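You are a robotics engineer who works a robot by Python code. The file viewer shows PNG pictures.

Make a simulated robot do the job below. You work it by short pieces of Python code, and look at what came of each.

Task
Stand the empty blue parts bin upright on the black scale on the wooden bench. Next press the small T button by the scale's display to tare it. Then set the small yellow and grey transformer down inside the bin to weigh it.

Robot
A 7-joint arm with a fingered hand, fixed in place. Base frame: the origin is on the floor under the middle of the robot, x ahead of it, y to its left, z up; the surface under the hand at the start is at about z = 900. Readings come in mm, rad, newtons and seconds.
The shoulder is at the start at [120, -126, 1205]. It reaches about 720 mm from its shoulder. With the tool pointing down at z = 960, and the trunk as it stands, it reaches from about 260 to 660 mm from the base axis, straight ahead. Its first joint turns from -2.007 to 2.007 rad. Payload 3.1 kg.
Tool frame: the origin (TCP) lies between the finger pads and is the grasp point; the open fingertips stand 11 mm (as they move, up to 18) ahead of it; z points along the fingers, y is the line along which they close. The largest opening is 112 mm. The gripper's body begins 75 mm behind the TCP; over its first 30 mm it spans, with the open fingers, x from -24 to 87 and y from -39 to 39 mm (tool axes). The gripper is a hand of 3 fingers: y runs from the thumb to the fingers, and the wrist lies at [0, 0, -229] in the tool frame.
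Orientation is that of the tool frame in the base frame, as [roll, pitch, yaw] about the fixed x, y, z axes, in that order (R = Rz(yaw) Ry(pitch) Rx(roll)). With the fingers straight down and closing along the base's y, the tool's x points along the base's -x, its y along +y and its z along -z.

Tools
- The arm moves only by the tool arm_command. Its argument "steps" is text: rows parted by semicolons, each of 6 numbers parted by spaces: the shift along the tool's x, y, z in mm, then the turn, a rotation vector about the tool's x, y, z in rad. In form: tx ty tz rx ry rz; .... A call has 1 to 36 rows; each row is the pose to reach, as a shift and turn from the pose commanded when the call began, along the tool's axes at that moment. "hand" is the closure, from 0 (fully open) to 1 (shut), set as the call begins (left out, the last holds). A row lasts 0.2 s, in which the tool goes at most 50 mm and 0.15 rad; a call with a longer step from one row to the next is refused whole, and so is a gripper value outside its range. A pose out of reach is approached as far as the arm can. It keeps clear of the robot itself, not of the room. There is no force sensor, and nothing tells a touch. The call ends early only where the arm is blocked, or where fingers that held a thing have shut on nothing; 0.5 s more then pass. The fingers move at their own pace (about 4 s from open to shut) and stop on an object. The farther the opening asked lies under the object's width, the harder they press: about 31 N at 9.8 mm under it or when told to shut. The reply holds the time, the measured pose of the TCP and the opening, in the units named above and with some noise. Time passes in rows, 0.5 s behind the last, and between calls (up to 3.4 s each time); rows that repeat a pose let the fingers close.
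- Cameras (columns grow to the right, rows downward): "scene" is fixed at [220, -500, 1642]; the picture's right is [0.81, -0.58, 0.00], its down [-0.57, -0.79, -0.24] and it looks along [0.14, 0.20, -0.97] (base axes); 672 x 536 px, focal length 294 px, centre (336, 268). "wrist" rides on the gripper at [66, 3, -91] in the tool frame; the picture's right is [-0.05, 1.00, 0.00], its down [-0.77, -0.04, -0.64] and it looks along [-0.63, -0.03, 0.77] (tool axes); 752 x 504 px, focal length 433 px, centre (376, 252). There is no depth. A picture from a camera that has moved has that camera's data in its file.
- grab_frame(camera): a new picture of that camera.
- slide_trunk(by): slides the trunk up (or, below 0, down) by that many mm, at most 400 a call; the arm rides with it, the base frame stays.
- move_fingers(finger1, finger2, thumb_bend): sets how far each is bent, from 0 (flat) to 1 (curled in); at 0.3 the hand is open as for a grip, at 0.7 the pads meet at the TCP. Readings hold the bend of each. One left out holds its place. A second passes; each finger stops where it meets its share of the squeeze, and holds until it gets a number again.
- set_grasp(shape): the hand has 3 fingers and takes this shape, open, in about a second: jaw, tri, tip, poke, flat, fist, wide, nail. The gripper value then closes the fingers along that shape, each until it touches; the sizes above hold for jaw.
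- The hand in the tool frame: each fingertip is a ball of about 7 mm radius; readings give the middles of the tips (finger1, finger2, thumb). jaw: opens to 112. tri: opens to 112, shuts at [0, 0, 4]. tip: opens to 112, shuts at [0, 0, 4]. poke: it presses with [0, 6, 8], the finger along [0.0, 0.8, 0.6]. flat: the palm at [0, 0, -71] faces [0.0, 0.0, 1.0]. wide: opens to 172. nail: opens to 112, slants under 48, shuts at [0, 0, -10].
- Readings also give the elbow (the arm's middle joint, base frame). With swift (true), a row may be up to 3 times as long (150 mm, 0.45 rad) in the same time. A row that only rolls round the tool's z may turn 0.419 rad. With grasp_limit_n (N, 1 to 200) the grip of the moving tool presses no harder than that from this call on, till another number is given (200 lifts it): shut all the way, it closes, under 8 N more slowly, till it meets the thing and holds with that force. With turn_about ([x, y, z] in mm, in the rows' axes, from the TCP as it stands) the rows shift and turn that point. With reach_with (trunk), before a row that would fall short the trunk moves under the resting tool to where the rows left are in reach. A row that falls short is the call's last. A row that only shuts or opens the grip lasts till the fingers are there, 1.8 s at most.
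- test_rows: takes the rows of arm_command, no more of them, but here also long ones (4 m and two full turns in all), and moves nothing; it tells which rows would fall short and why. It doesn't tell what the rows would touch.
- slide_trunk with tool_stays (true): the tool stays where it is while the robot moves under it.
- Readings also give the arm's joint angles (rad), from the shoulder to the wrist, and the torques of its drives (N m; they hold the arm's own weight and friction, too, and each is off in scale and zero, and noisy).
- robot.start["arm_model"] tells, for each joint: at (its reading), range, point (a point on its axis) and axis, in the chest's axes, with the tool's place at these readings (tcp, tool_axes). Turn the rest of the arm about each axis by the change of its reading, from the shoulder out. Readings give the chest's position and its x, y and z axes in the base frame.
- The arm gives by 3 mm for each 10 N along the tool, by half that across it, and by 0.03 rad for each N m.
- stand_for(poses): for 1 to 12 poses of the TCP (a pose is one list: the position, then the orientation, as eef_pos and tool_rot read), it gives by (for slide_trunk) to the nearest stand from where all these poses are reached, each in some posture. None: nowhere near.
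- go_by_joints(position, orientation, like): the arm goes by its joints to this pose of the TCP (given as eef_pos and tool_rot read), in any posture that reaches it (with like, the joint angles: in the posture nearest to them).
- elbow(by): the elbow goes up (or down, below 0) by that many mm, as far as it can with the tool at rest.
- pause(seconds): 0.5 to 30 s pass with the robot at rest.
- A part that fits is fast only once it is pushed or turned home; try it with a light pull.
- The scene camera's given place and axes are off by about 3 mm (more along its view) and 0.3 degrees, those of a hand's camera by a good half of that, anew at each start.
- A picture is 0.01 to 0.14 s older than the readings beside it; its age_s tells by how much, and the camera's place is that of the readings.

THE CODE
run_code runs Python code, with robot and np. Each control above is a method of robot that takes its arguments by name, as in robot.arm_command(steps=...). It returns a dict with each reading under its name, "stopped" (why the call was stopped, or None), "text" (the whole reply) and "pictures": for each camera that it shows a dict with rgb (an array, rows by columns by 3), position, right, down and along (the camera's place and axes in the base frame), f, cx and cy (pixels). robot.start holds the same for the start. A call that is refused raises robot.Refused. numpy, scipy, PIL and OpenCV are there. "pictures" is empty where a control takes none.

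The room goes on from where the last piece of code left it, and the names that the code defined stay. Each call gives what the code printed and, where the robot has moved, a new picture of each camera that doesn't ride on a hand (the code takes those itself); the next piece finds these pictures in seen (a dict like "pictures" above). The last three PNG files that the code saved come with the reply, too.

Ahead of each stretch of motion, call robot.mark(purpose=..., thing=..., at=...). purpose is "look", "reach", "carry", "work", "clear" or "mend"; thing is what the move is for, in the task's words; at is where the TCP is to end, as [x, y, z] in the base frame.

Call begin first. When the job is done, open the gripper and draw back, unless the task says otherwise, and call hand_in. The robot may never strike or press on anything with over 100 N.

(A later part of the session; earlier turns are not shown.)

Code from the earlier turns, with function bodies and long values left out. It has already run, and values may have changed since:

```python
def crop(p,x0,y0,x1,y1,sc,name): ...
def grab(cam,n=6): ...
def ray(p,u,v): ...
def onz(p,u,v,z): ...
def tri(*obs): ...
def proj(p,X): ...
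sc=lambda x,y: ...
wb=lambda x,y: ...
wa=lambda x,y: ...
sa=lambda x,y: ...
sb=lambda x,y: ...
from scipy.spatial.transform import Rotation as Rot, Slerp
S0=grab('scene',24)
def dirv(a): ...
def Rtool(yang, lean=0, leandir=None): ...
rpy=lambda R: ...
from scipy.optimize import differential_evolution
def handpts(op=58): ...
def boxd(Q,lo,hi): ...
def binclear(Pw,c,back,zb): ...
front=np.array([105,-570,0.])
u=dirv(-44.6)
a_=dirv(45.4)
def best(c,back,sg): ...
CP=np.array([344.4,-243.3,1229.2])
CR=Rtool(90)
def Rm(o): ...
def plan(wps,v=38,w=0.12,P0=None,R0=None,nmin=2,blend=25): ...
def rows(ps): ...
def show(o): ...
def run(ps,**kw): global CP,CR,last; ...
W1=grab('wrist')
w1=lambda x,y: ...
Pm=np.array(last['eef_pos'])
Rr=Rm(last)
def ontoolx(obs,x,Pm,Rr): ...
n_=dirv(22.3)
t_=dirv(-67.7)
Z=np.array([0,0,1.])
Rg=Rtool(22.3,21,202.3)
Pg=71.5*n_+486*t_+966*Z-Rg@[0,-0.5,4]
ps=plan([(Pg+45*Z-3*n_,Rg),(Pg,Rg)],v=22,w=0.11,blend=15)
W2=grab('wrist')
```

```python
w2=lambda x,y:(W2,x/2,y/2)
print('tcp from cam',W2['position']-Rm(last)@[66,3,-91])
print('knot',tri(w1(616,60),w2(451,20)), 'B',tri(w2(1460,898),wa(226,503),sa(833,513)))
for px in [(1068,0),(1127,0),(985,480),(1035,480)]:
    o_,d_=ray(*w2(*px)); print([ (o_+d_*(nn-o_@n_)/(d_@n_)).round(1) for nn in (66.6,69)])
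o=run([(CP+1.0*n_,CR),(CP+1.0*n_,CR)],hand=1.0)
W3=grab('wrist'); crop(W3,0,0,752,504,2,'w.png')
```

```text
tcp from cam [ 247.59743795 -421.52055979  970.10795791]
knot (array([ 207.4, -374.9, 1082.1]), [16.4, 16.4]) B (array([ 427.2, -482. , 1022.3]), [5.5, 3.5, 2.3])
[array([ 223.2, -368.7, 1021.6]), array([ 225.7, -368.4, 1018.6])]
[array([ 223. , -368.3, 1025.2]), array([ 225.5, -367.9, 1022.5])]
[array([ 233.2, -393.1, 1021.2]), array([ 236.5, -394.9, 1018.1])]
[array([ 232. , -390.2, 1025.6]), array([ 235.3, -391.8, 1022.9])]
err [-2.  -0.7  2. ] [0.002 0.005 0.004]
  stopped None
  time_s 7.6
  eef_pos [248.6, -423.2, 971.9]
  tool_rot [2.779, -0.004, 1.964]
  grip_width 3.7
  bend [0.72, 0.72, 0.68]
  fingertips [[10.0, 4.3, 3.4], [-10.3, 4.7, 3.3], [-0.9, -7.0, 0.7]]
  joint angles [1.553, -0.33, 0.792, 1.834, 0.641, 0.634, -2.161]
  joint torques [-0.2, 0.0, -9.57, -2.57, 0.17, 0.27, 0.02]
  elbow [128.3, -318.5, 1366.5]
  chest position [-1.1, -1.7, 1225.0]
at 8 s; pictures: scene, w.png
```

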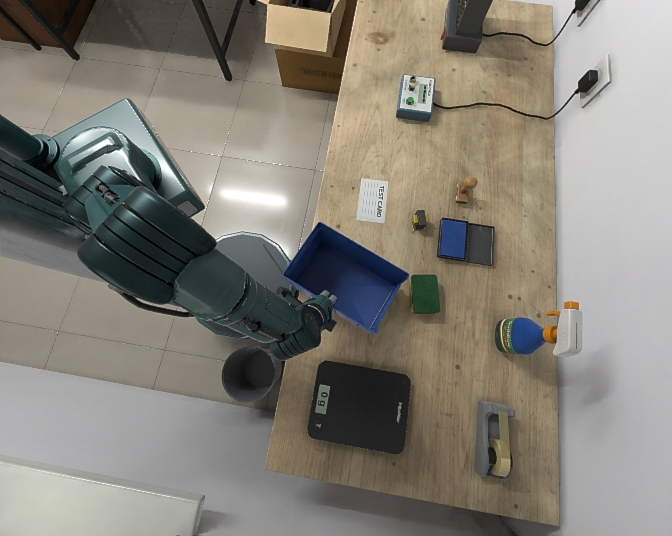

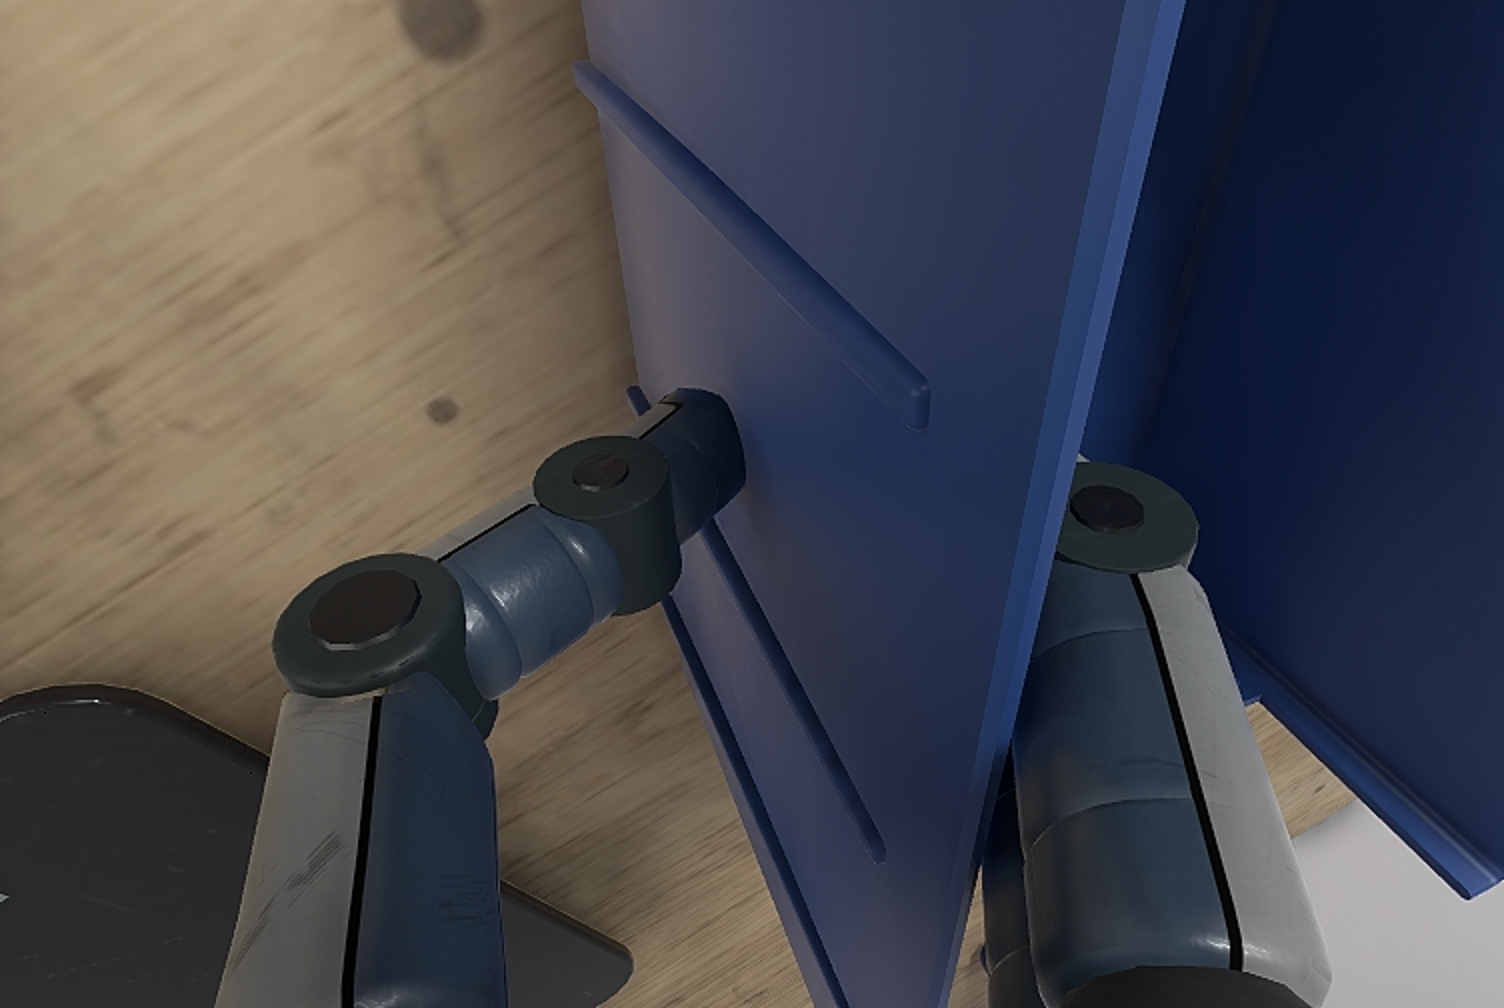

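```python
robot.mark(purpose='carry',thing='blue parts bin',at=[154,-596,988])
o=run(plan([(CP+[-3,-5,70],CR)],v=20))
W4=grab('wrist'); crop(W4,0,0,752,504,2,'w.png')
S4=grab('scene'); crop(S4,270,190,450,350,6,'a.png')
```

```text
err [-0.3  0.5  2.4] [-0.001  0.008  0.003]
  stopped None
  time_s 9.0
  eef_pos [247.3, -427.0, 1042.3]
  tool_rot [2.783, -0.002, 1.963]
  grip_width 3.7
  bend [0.72, 0.72, 0.68]
  fingertips [[10.0, 4.3, 3.4], [-10.3, 4.7, 3.3], [-0.9, -7.0, 0.7]]
  joint angles [1.536, -0.297, 0.583, 1.824, 0.496, 0.824, -1.988]
  joint torques [-0.12, 0.22, -8.75, -3.52, 0.49, 0.39, -0.01]
  elbow [117.3, -287.4, 1402.7]
  chest position [-1.0, -1.6, 1225.0]
at 9 s; pictures: scene, w.png, a.png
```

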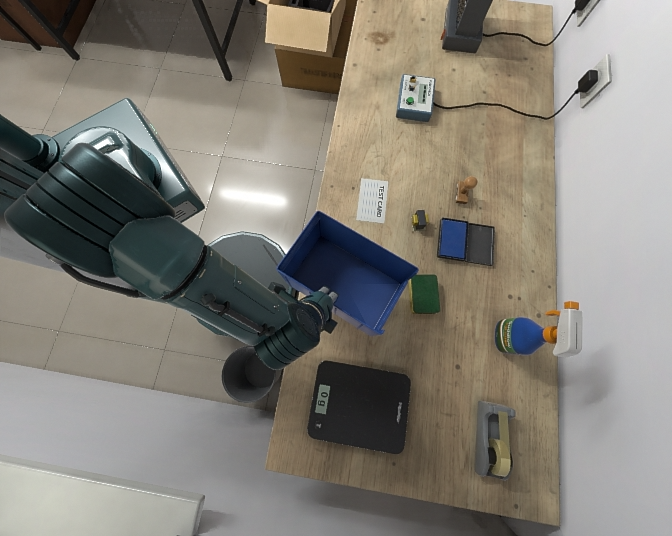

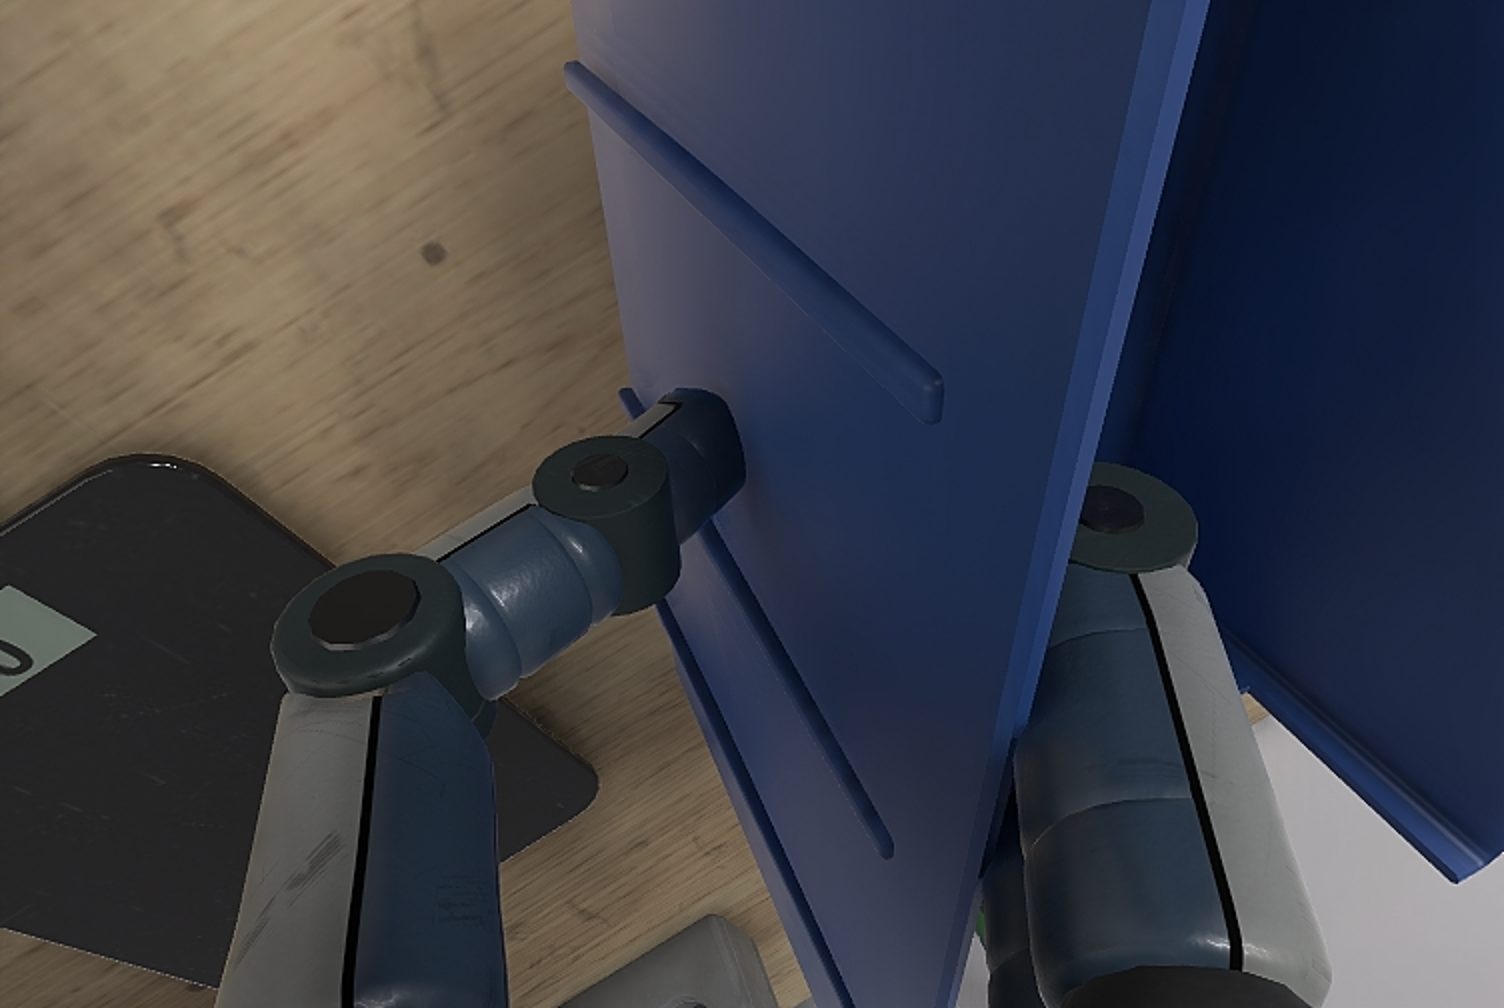

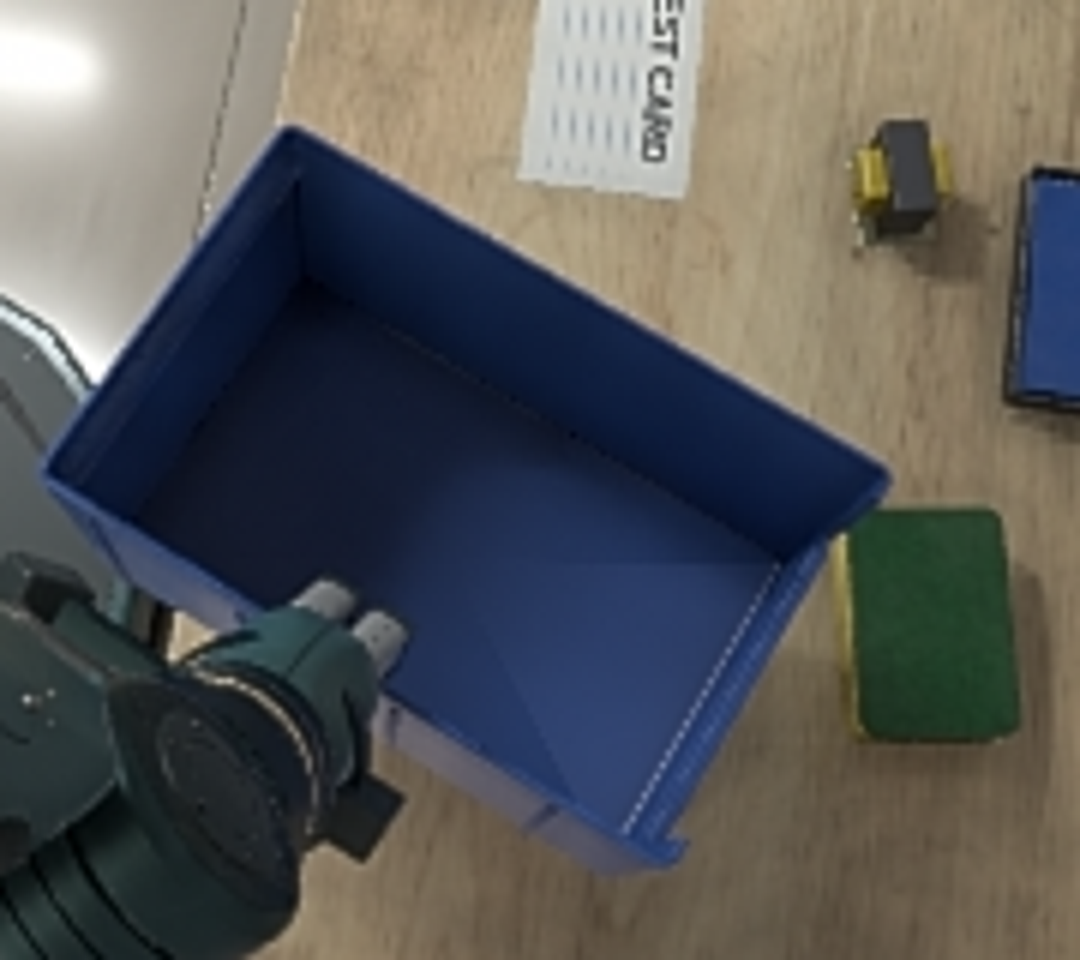

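```python
from scipy.optimize import least_squares
def onwall(obs,off):
    o,d=ray(*obs); N=n_+0.066*Z
    return o+d*((66.6-off+0.066*1022)-o@N)/(d@N)
ribs2=[(580,60),(893,417),(630,383),(862,850)]
Xr=[onwall(w2(*p),1.5) for p in ribs2]+[onz(*w2(1460,898),1022)*0+ray(*w2(1460,898))[0]+ray(*w2(1460,898))[1]*np.linalg.norm(np.array([420,-484,1022])-W2['position'])]
print(np.round(Xr,1))
Xc=[onz(*sa(*a),1022) for a in [(295,196),(833,513),(630,868),(73,520)]]
Xf=[onz(*sa(*a),904) for a in [(742,580),(590,842)]]
c0=np.mean(Xc,0);c0[2]=900
def fitbin(obs,x0):
    def res(v):
        R=Rot.from_rotvec(v[3:]).as_matrix()
        return np.concatenate([(proj(p,R@(X-c0)+v[:3])-[uu,vv])*wt for X,(p,uu,vv),wt in obs])
    r=least_squares(res,x0); print(r.fun.round(1)); return r.x
s4=lambda x,y:(S4,270+x/6,190+y/6)
obs=[(X,(W4,p[0]/2,p[1]/2),0.4) for X,p in zip(Xr,[(573,62),(934,422),(625,389),(886,857),(1455,883)])]
obs+=[(X,s4(*p),1) for X,p in zip(Xc+Xf,[(288,123),(893,474),(676,866),(41,473),(779,566),(624,835)])]
v=fitbin(obs,np.r_[c0+70*Z,0,0,0]); print(c0,v[:3],np.degrees([v[3:]@t_,v[3:]@n_,v[5]]))
print('bin axis',np.degrees(np.arctan2(*(Xc[1]-Xc[0]+Xc[2]-Xc[3])[[1,0]])))
sc4=[onz(*sb(*a),918) for a in [(235,115),(975,235),(905,882),(130,745)]];print(np.round(sc4,1))
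```

```text
[[ 245.8 -397.9  849.8]
 [ 233.  -394.7 1010.8]
 [ 276.8 -473.4  849.4]
 [ 256.  -450.6 1010.6]
 [ 420.1 -484.4 1024.2]]
[-0.   0.  -0.   0.2  0.1 -0.5  0.4 -0.6  1.  -0.2  0.9  0.1  0.3 -0.1
 -0.3  0.6  0.3  0.9 -0.1 -0.6 -1.5  2.5]
[ 316.92177284 -401.17083197  900.        ] [ 314.21414171 -406.43280183  970.709831  ] [-2.10520748  0.19484183  0.12944462]
bin axis -67.7260137562299
[[ 164.1 -510.6  918. ]
 [ 319.8 -664.   918. ]
 [ 197.8 -782.6  918. ]
 [  44.6 -630.6  918. ]]
at 9 s; pictures: none, as the robot has not moved
```

```python
Xr[0]=onz(*w2(580,60),905);Xr[2]=onz(*w2(630,383),905)
obs=[(X,(W4,p[0]/2,p[1]/2),0.4) for X,p in zip(Xr,[(573,62),(934,422),(625,389),(886,857),(1455,883)])]
obs+=[(X,s4(*p),1) for X,p in zip(Xc+Xf[:1],[(288,123),(893,474),(676,866),(41,473),(779,566)])]
v=fitbin(obs,np.r_[c0+70*Z,0,0,0]); print(v[:3],np.degrees([v[3:]@t_,v[3:]@n_,v[5]]))
ctar=front+123*u+11*a_; ctar[2]=918.5
dR=Rot.from_euler('z',-134.5+67.7,degrees=True).as_matrix()@Rot.from_rotvec(v[3:]).as_matrix().T
Pp=ctar+dR@(CP-v[:3]); Rp=dR@CR
print(ctar,Pp)
ps=plan([(Pp+42*Z,Rp),(Pp+10*Z,Rp)],v=22,w=0.1,blend=20)
t=robot.test_rows(steps=rows(ps));print(t['text'])
if 'every row is in reach' in t['text'] and abs(np.degrees(v[3:]@t_)+2.5)<1.5:
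    robot.mark(purpose='carry',thing='blue parts bin',at=Pp.round().tolist())
    o=run(ps)
    W5=grab('wrist'); crop(W5,0,0,752,504,2,'w.png')
    S5=grab('scene'); crop(S5,270,320,450,490,6,'a.png')
```

```text
[ 0.   0.   0.  -0.1  0.1 -0.1  0.2  0.1  0.4 -0.4  0.8  0.3  0.   0.2
 -0.6  0.7  0.1  0.7 -0.4 -0.1]
[ 312.998246   -406.75313813  970.70686751] [-2.5411057   0.10521961  0.0032148 ]
[ 200.30288724 -648.53253901  918.5       ] [ 153.41240085 -594.40352409  984.59630365]
every row is in reach
fingertips at the last pose, as now bent (base frame): [[163.0, -591.0, 994.0], [149.0, -605.0, 994.0], [149.0, -590.0, 992.0]]
err [-1.1  0.3  1.2] [ 0.009 -0.001  0.001]
  stopped None
  time_s 12.4
  eef_pos [152.3, -594.1, 995.8]
  tool_rot [2.736, -0.005, 0.795]
  grip_width 3.6
  bend [0.72, 0.72, 0.68]
  fingertips [[10.0, 4.3, 3.4], [-10.3, 4.7, 3.3], [-0.9, -7.0, 0.7]]
  joint angles [1.508, 0.014, 0.902, 1.457, 0.55, 0.545, -1.187]
  joint torques [0.59, -0.16, -11.95, -3.73, 0.46, -0.39, -0.04]
  elbow [77.6, -344.2, 1342.9]
  chest position [0.3, -3.2, 1225.9]
at 12 s; pictures: scene, w.png, a.png
```

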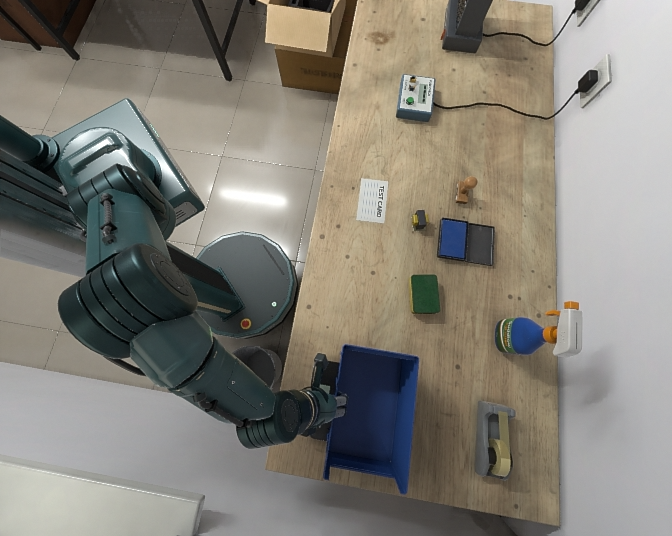

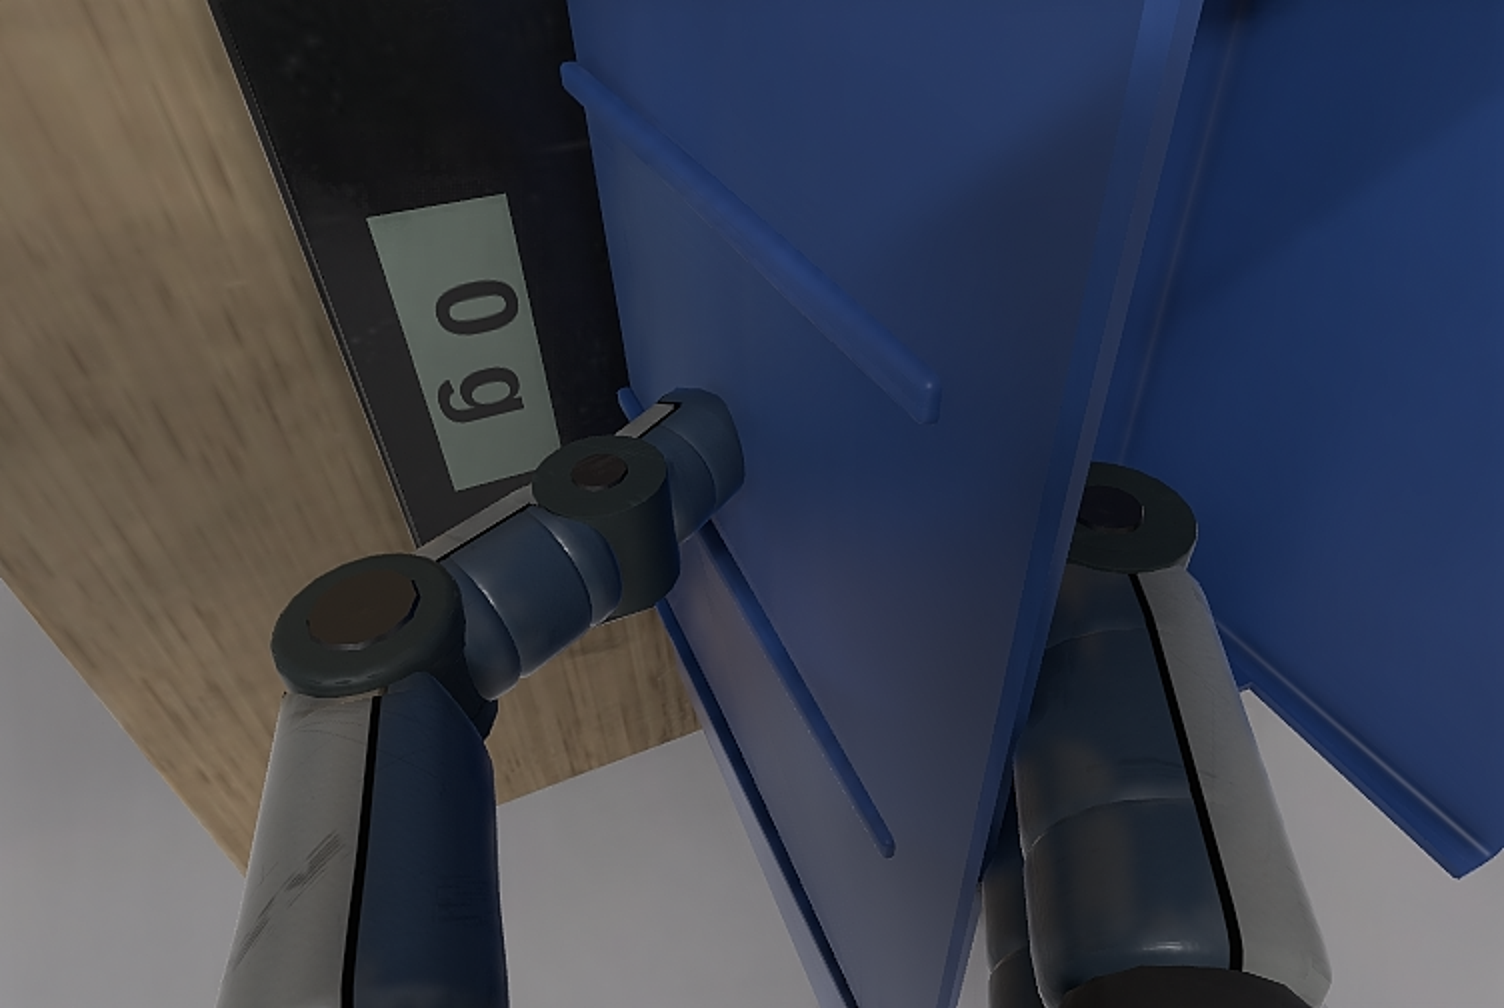

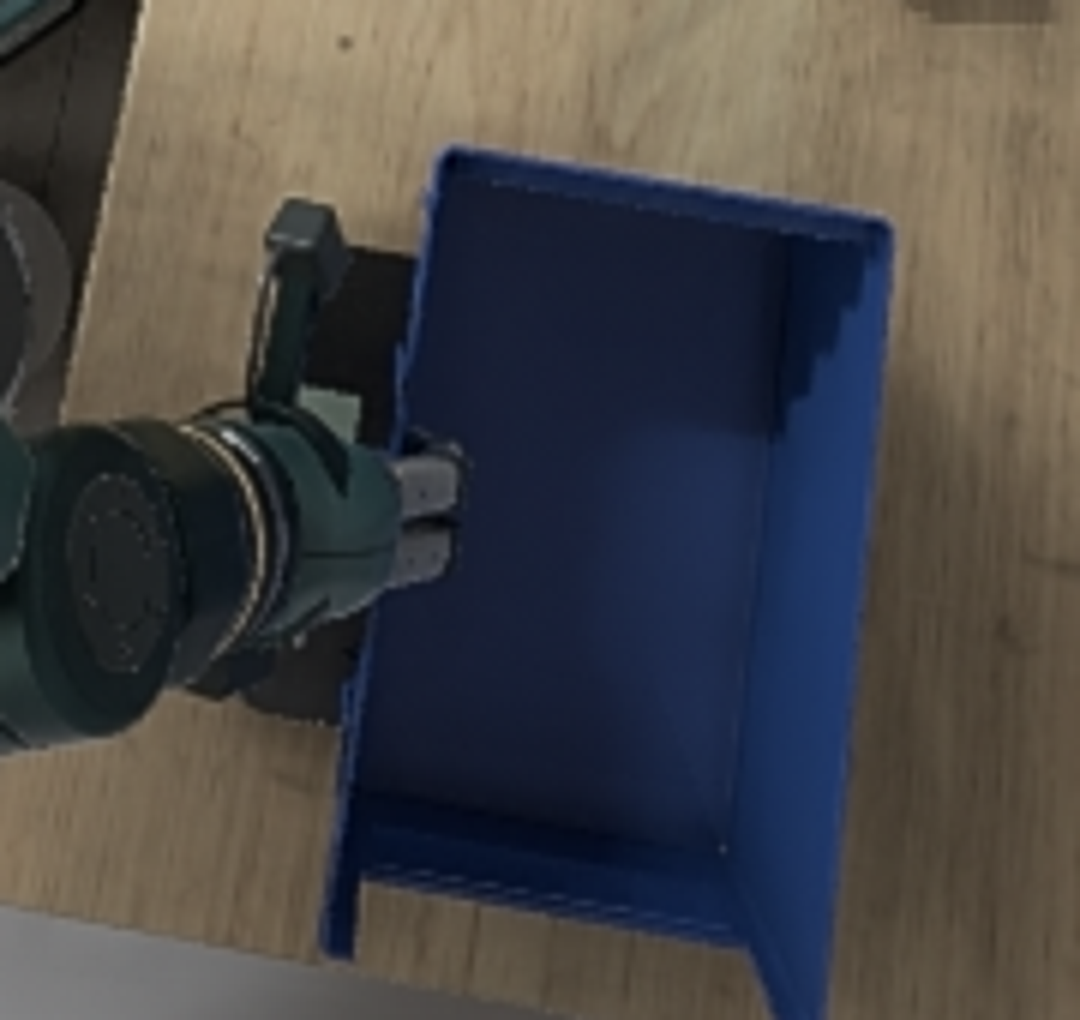

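```python
w5=lambda x,y:(W5,x/2,y/2)
zs=[]
for a,b,c in [((240,312),(279,275),(367,218)),((323,326),(334,328),(506,193)),((200,542),(154,336),(456,491))]:
    r=tri(w1(*b),w5(*c));print(tri(sb(*a),w1(*b),w5(*c)),r);zs.append(r[0][2])
P5,R5=np.array(last['eef_pos']),Rm(last)
o=run([(Pp+5*Z,Rp),(Pp+2*Z,Rp),(Pp+0.5*Z,Rp)])
W6=grab('wrist'); crop(W6,0,0,752,504,1,'w.png')
```

```text
(array([ 134.6, -556.2,  918.5]), [0.5, 0.4, 0.2]) (array([ 134.9, -556.1,  918.7]), [0.1, 0.1])
(array([ 151.7, -573.1,  918.6]), [0.3, 0.3, 0.2]) (array([ 151.9, -572.8,  919. ]), [0.2, 0.2])
(array([  90.7, -600. ,  915.9]), [1.3, 1.0, 0.8]) (array([  92.6, -598.3,  918.3]), [0.0, 0.0])
err [-0.2 -0.5  0.7] [0.004 0.002 0.002]
  stopped None
  time_s 13.2
  eef_pos [153.2, -594.9, 985.8]
  tool_rot [2.735, 0.001, 0.796]
  grip_width 3.6
  bend [0.72, 0.72, 0.68]
  fingertips [[10.0, 4.3, 3.4], [-10.3, 4.7, 3.3], [-0.9, -7.0, 0.7]]
  joint angles [1.51, 0.01, 0.925, 1.459, 0.572, 0.517, -1.211]
  joint torques [0.37, -0.07, -10.15, -3.03, 0.28, -0.36, -0.08]
  elbow [78.5, -348.8, 1340.7]
  chest position [0.3, -2.7, 1225.9]
at 13 s; pictures: scene, w.png
```

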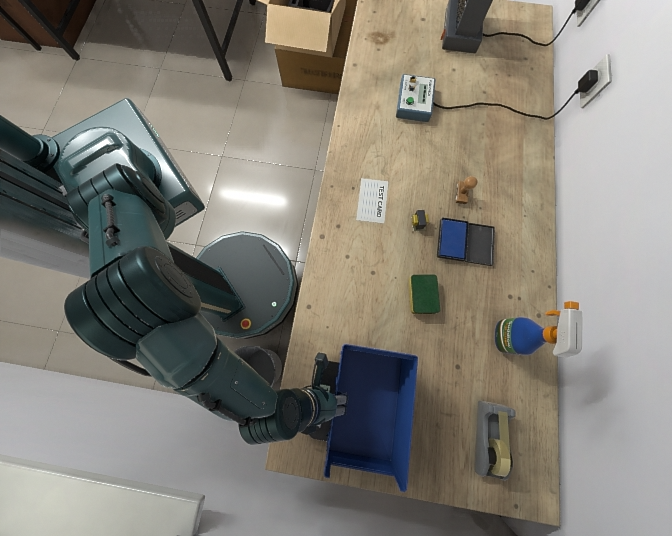

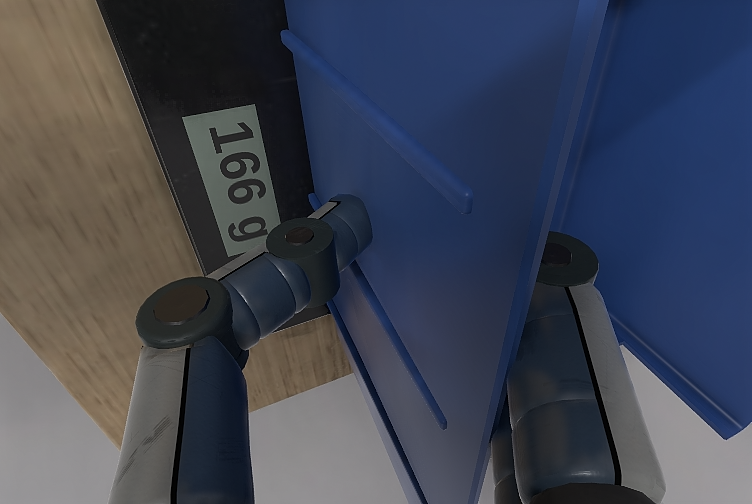

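```python
Pup=Pp+100*Z-28*u
robot.mark(purpose='clear',thing='blue parts bin',at=Pup.round().tolist())
o=run([(CP,CR)],hand=0.6)
print(o['grip_width'])
if o['grip_width']>35:
    o=run(plan([(Pp+72*Z-5*u,Rp),(Pup,Rp)],v=25,blend=15))
    W7=grab('wrist'); crop(W7,0,0,752,504,2,'a.png')
    robot.mark(purpose='reach',thing='T button',at=[82,-625,930])
    o=robot.set_grasp(shape='poke'); last=o; show(o)
    W8=grab('wrist'); crop(W8,0,0,752,504,2,'w.png')
```

```text
err [1.  0.  0.6] [ 0.005  0.001 -0.   ]
  stopped None
  time_s 14.6
  eef_pos [154.4, -594.4, 985.7]
  tool_rot [2.735, -0.001, 0.794]
  grip_width 45.5
  bend [0.54, 0.54, 0.54]
  fingertips [[10.3, 29.1, 3.8], [-9.7, 29.9, 3.9], [0.2, -30.1, 3.1]]
  joint angles [1.51, 0.01, 0.93, 1.454, 0.572, 0.518, -1.211]
  joint torques [0.08, 0.06, -9.97, -3.0, 0.11, -0.11, -0.04]
  elbow [76.1, -348.6, 1339.7]
  chest position [-1.0, -1.9, 1225.0]
45.5
err [-1.5  0.1  1.6] [ 0.001  0.    -0.   ]
  stopped None
  time_s 16.2
  eef_pos [132.0, -574.6, 1086.2]
  tool_rot [2.732, 0.001, 0.794]
  grip_width 45.5
  bend [0.54, 0.54, 0.54]
  fingertips [[10.3, 29.1, 3.8], [-9.7, 29.9, 3.9], [0.2, -30.1, 3.1]]
  joint angles [1.51, 0.061, 0.614, 1.564, 0.445, 0.717, -1.096]
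  joint torques [0.15, 0.03, -8.99, -3.1, 0.12, -0.04, -0.02]
  elbow [65.8, -304.1, 1397.4]
  chest position [-1.2, -1.5, 1225.0]
  stopped None
  time_s 17.8
  eef_pos [132.5, -574.4, 1086.2]
  tool_rot [2.733, 0.0, 0.795]
  grip_width 0.0
  bend [0.73, 0.74, 1.0]
  fingertips [[10.2, 13.3, -15.1], [-10.3, 12.0, -16.6], [-0.2, 23.3, -12.5]]
  joint angles [1.51, 0.061, 0.613, 1.564, 0.445, 0.717, -1.096]
  joint torques [0.14, 0.01, -8.75, -3.46, 0.16, -0.15, -0.01]
  elbow [70.1, -305.7, 1398.2]
  chest position [-1.1, -1.7, 1225.0]
at 18 s; pictures: scene, a.png, w.png
```

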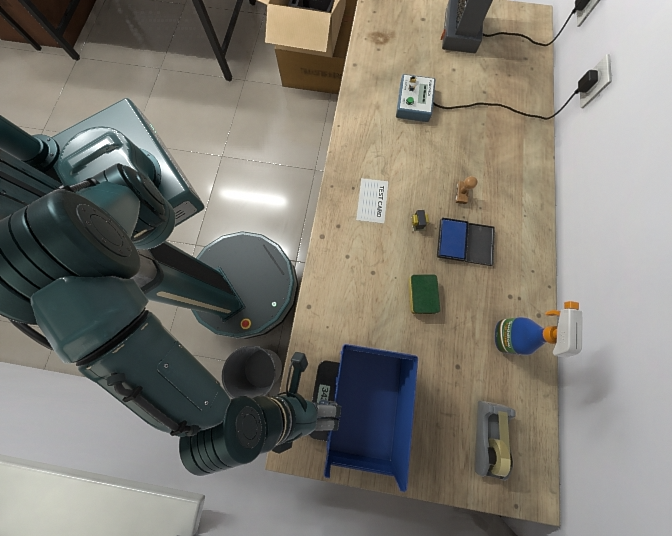

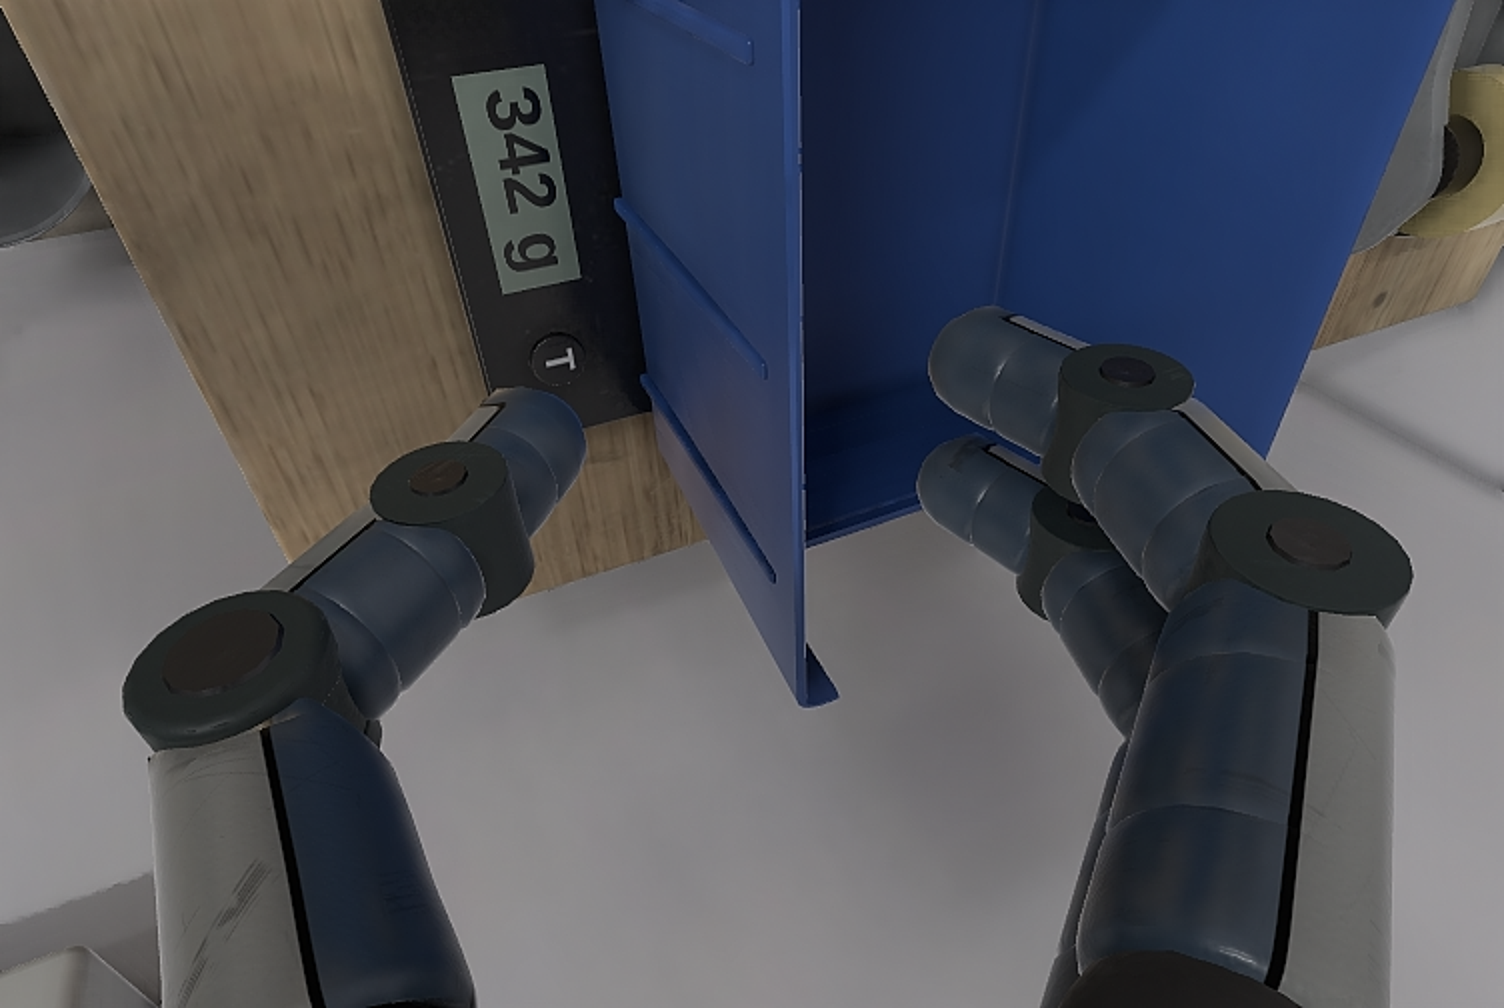

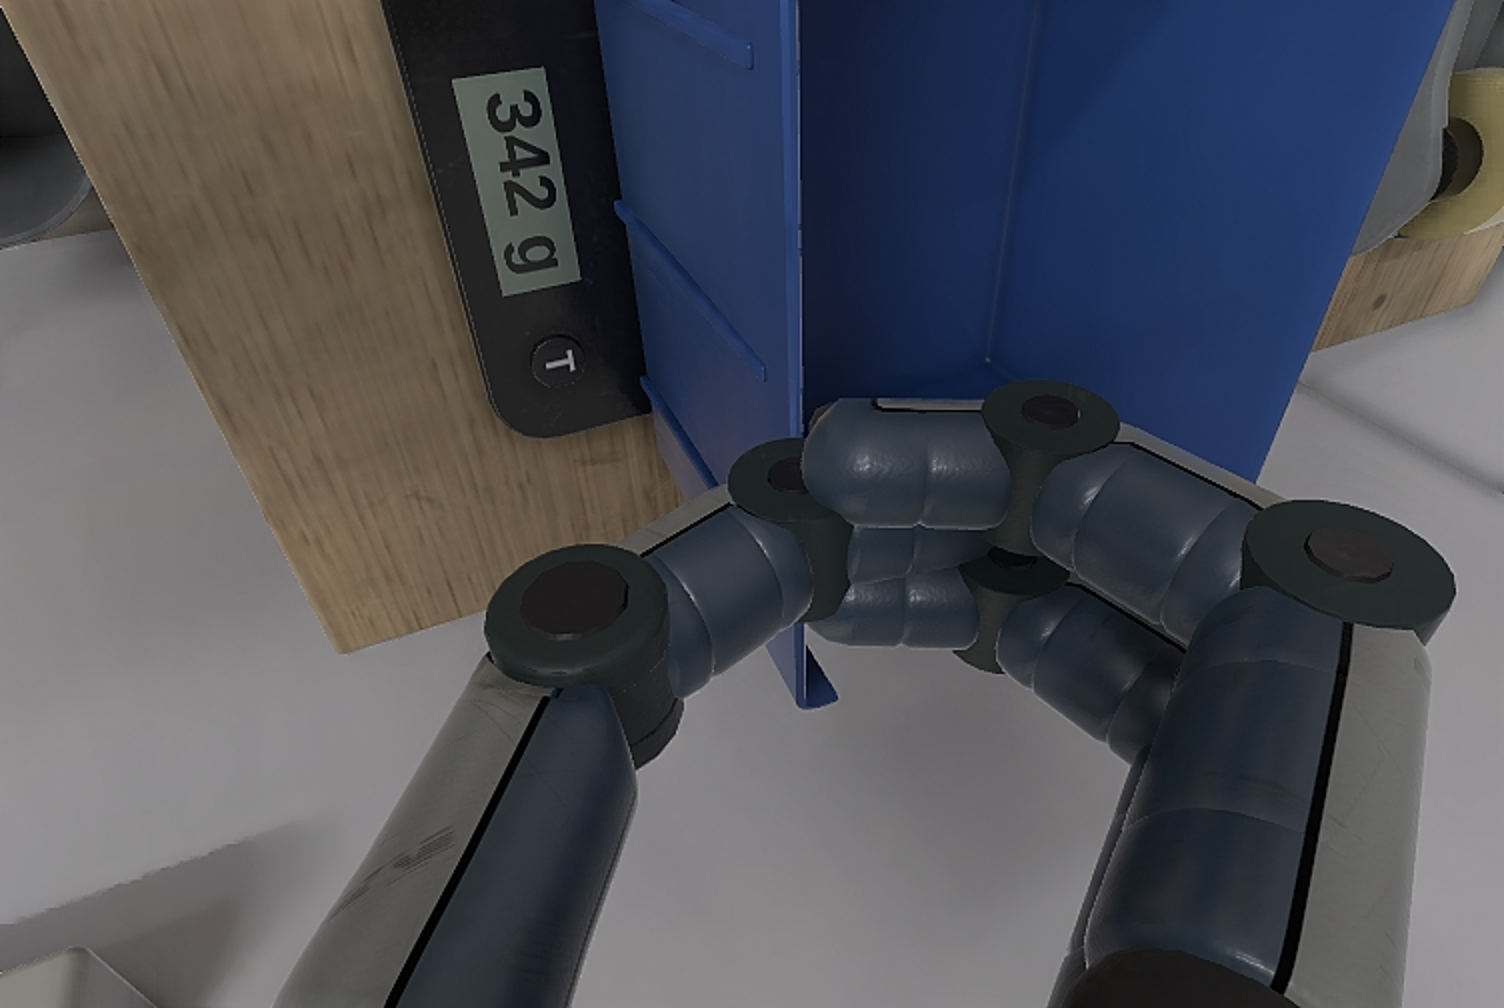

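```python
print(last['text'])
w8=lambda x,y:(W8,x/2,y/2)
crop(W8,240,130,320,220,10,'a.png')
print(tri(w8(558,361),(W1,15+315/6,85+650/6)),tri(w8(558,361),(W1,15+315/6,85+650/6),sb(226,643)))
for b,c,d in [((279,275),(367,218),(452,78)),((334,328),(506,193),(545,66)),((154,336),(456,491),(503,297))]:
    print(tri(w1(*b),w5(*c),w8(*d)))
print('wall foot',[((onz(*w8(*p),919)-front)@u).round(1) for p in [(595,0),(612,150),(638,340)]])
print(robot.test_rows(steps='0 0 0 0 0 0')['text'])
```

```text
time_s: 17.8
eef_pos: [132.5, -574.4, 1086.2]
tool_rot: [2.733, 0.0, 0.795]
grip_width: 0.0
shape: poke
bend: [0.73, 0.74, 1.0]
fingertips: [[10.2, 13.3, -15.1], [-10.3, 12.0, -16.6], [-0.2, 23.3, -12.5]]
joint angles: [1.51, 0.061, 0.613, 1.564, 0.445, 0.717, -1.096]
joint torques: [0.14, 0.01, -8.75, -3.46, 0.16, -0.15, -0.01]
elbow: [70.1, -305.7, 1398.2]
trunk travel left (down, up): [-802.0, 188.0]
chest position: [-1.1, -1.7, 1225.0]
chest axes: [[1.0, 0.0, 0.0007], [0.0, 1.0, 0.0018], [-0.0007, -0.0018, 1.0]]
(array([  83.2, -623.8,  920.9]), [0.8, 0.8]) (array([  82.2, -624.8,  919.7]), [0.6, 1.2, 0.9])
(array([ 134.3, -556.3,  918.1]), [0.6, 0.3, 0.8])
(array([ 151.3, -573.4,  918. ]), [0.6, 0.4, 0.8])
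(array([  91.4, -599.2,  916.9]), [0.7, 0.5, 1.0])
wall foot [np.float64(50.3), np.float64(49.1), np.float64(48.7)]
every row is in reach
fingertips at the last pose, as now bent (base frame): [[144.0, -572.0, 1105.0], [129.0, -585.0, 1105.0], [145.0, -586.0, 1106.0]]
at 18 s; pictures: scene, a.png
```

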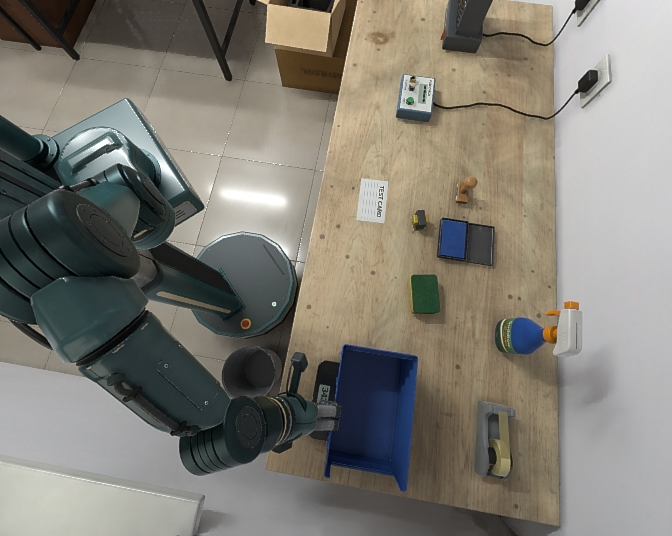

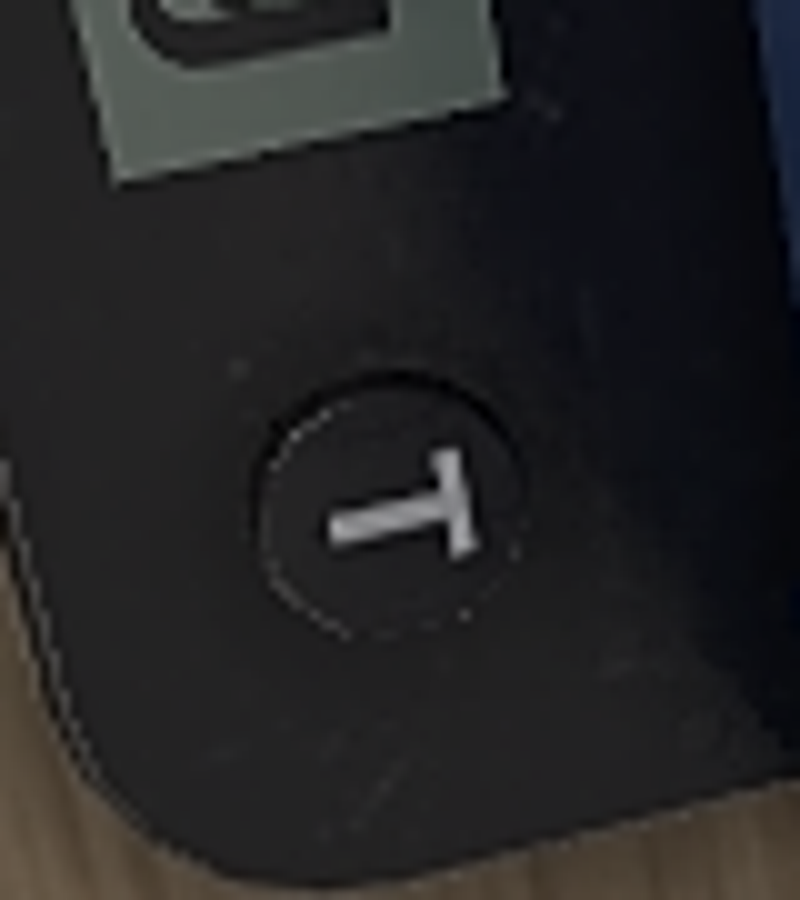

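```python
def intool(p,P,R):
    q=dict(p);q['position']=R.T@(p['position']-P)
    for k in('right','down','along'): q[k]=R.T@p[k]
    return q
T0=intool(S0,np.array([344.5,-243.2,1229.2]),Rtool(90))
T4=intool(S4,np.array([247.3,-427,1042.3]),Rot.from_euler('xyz',[2.783,-0.002,1.963]).as_matrix())
def ony(p,uu,vv,y):
    o,d=ray(p,uu,vv);return (o+d*(y-o[1])/d[1]).round(0)
for h in (5,8,11):
    print(h,[ony(T0,215+x/6,40+y/6,s*h) for x,y,s in [(650,250,1),(678,288,-1),(681,402,-1)]],[ony(T4,270+x/6,190+y/6,h) for x,y in [(404,797),(365,862)]])
S8=grab('scene'); crop(S8,270,330,450,500,6,'a.png')
```

```text
5 [array([ -45.,    5., -116.]), array([ -45.,   -5., -115.]), array([-45.,  -5., -85.])] [array([-42.,   5., -86.]), array([ -44.,    5., -149.])]
8 [array([ -47.,    8., -113.]), array([ -43.,   -8., -119.]), array([-43.,  -8., -89.])] [array([-43.,   8., -95.]), array([ -44.,    8., -157.])]
11 [array([ -49.,   11., -110.]), array([ -41.,  -11., -122.]), array([-41., -11., -93.])] [array([ -43.,   11., -105.]), array([ -45.,   11., -166.])]
at 18 s; pictures: a.png
```

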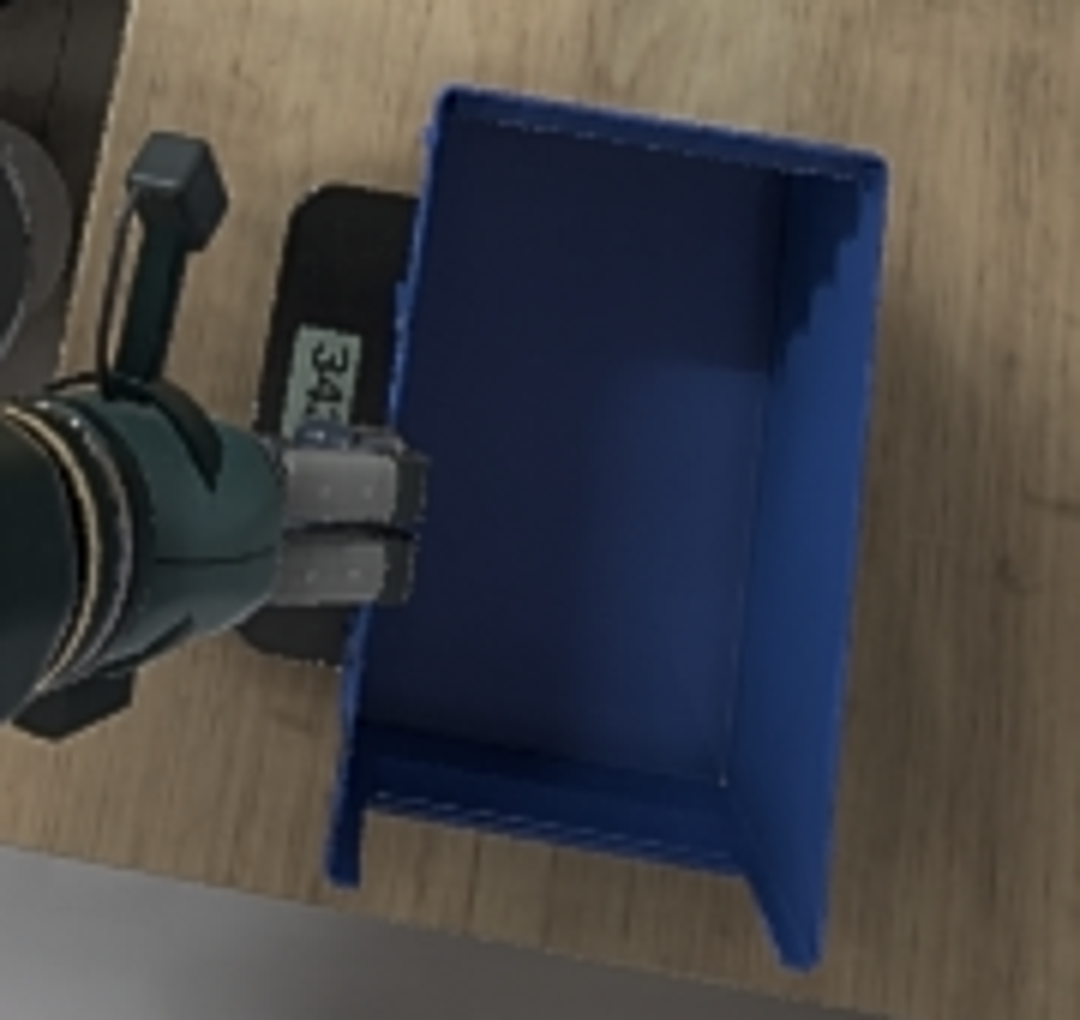

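```python
s8=lambda x,y:(S8,270+x/6,330+y/6)
K=np.array([onz(*s8(*p),1040) for p in [(889,152),(816,972),(326,882),(440,84)]]);print(K.round(1))
cb=K.mean(0);cb[2]=0; d=K[0]-K[1]+K[3]-K[2]; back=np.degrees(np.arctan2(d[1],d[0]));print(cb,back)
print([((onz(*s8(*p),922)-cb)@np.c_[dirv(back),dirv(back+90)]).round(1) for p in [(723,782),(490,122),(700,160)]])
HP=np.r_[handpts(58),[[-45,y,z] for y in(-7,7) for z in(-85,-95,-105,-115,-125)],[[x,59,z] for x in(-20,20) for z in(-48,-40,-30,-15)],[[x,-60,z] for x in(-10,10) for z in(-48,-40,-30)]]
def binclear(Pw,c=None,back_=None,zb=918):
    a=dirv(back);b=dirv(back+90)
    h=Pw[:,2]-zb; fl=0.066*np.clip(122-h,0,122)
    A=(Pw-cb)@a;B=(Pw-cb)@b
    Q=np.c_[A+np.sign(A)*fl*0.5,B+np.sign(B)*fl,h]
    return min(boxd(Q,[-116,70,0],[116,200,122]).min(),boxd(Q,[-116,-200,0],[116,-70,122]).min(),boxd(Q,[106,-200,0],[300,200,122]).min(),boxd(Q,[-300,-200,0],[-110,200,68]).min(),
      boxd(Q,[-120,60,0],[-110,80,122]).min(),boxd(Q,[-120,-80,0],[-110,-60,122]).min())
def Rt2(yaw,lean,roll): return Rtool(yaw,lean)@Rot.from_euler('x',roll,degrees=True).as_matrix()
def best(sg,rl):
    def f(v):
        R=Rt2(v[2],sg*v[3],v[4]);P=np.array([cb[0]+v[0],cb[1]+v[1],946])
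        wr=P+R@[0,0,-229]
        return -binclear(P+HP@R.T)+3*max(0,np.hypot(wr[0]-60,wr[1]+1)-591)
    r=differential_evolution(f,[(-100,100),(-60,110),(90,240) if sg<0 else (-90,60),(14,42),(-rl,rl)],seed=1,maxiter=90,popsize=12,polish=False)
    return r.x.round(1),round(-r.fun,1)
for sg in(-1,1):
    for rl in (0.01,10): print(sg,rl,best(sg,rl))
```

```text
[[ 335.5 -616.2 1040. ]
 [ 169.2 -783.1 1040. ]
 [  65.  -679.4 1040. ]
 [ 228.8 -512.7 1040. ]]
[ 199.61822934 -647.84644097    0.        ] 45.30275283257342
[array([-109.9,  -66.4]), array([104.8,  49.7]), array([103.4, -33.6])]
-1 0.01 (array([ 11.6,  -4.6, 186.1,  20.4,  -0. ]), np.float64(12.9))
-1 10 (array([ -7.9, -23.1, 188.9,  25.5,  -9.8]), np.float64(13.2))
1 0.01 (array([-27.4, -31.8, -36.2,  42. ,  -0. ]), np.float64(3.4))
1 10 (array([-21.2, -23.8, -13.3,  32.2,   9.2]), np.float64(4.1))
at 18 s; pictures: none, as the robot has not moved
```

```python
BT=np.array([82.6,-624.3,920.5]); tip=np.array([0,0.4,3.8])
Rb=Rtool(45.4,22)
Pb=BT+7*Z-Rb@tip
HPk=np.r_[HP,[[x,y,z] for x in(-18,18) for y in(-10,10,30,42) for z in(-5,)],[[x,0,z] for x in(-7,7) for z in(4,11)]]
def outclear(P,R,H):
    Pw=P+H@R.T; Q=np.c_[(Pw-cb)@dirv(back),(Pw-cb)@dirv(back+90),Pw[:,2]]
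    return boxd(Q,[-118,-75,918],[118,75,1041]).min()
ps=plan([(Pb+115*Z-25*u+25*a_,Rtool(15,22,135.4)),(Pb+60*Z-8*u+4*a_,Rb),(Pb+20*Z,Rb)],v=25,w=0.135,blend=20)
cl=[round(outclear(p,r,HPk)) for p,r in ps];print(cl)
t=robot.test_rows(steps=rows(ps));print(t['text'])
if 'every row is in reach' in t['text'] and min(cl)>3:
    robot.mark(purpose='reach',thing='T button',at=Pb.round().tolist())
    o=run(ps,hand=0)
    W9=grab('wrist'); crop(W9,0,0,752,504,2,'w.png')
```

```text
[37, 35, 34, 31, 26, 25, 21, 16, 10, 10, 10, 11, 11, 6, 4]
every row is in reach
fingertips at the last pose, as now bent (base frame): [[79.0, -604.0, 963.0], [92.0, -618.0, 971.0], [94.0, -604.0, 963.0]]
err [-2.2 -0.   1. ] [ 0.002 -0.     0.003]
  stopped None
  time_s 21.3
  eef_pos [79.1, -623.6, 952.0]
  tool_rot [3.14, 0.383, 2.366]
  grip_width 0.0
  bend [0.8, 0.81, 0.34]
  fingertips [[10.0, 9.5, -27.6], [-10.4, 9.5, -28.5], [-0.3, 0.3, 2.6]]
  joint angles [1.709, -0.089, 1.161, 1.122, 0.476, 0.651, -2.766]
  joint torques [0.27, -0.14, -11.0, -2.94, 0.19, -0.16, -0.06]
  elbow [32.1, -368.9, 1288.0]
  chest position [-1.5, -2.1, 1225.3]
at 21 s; pictures: scene, w.png
```

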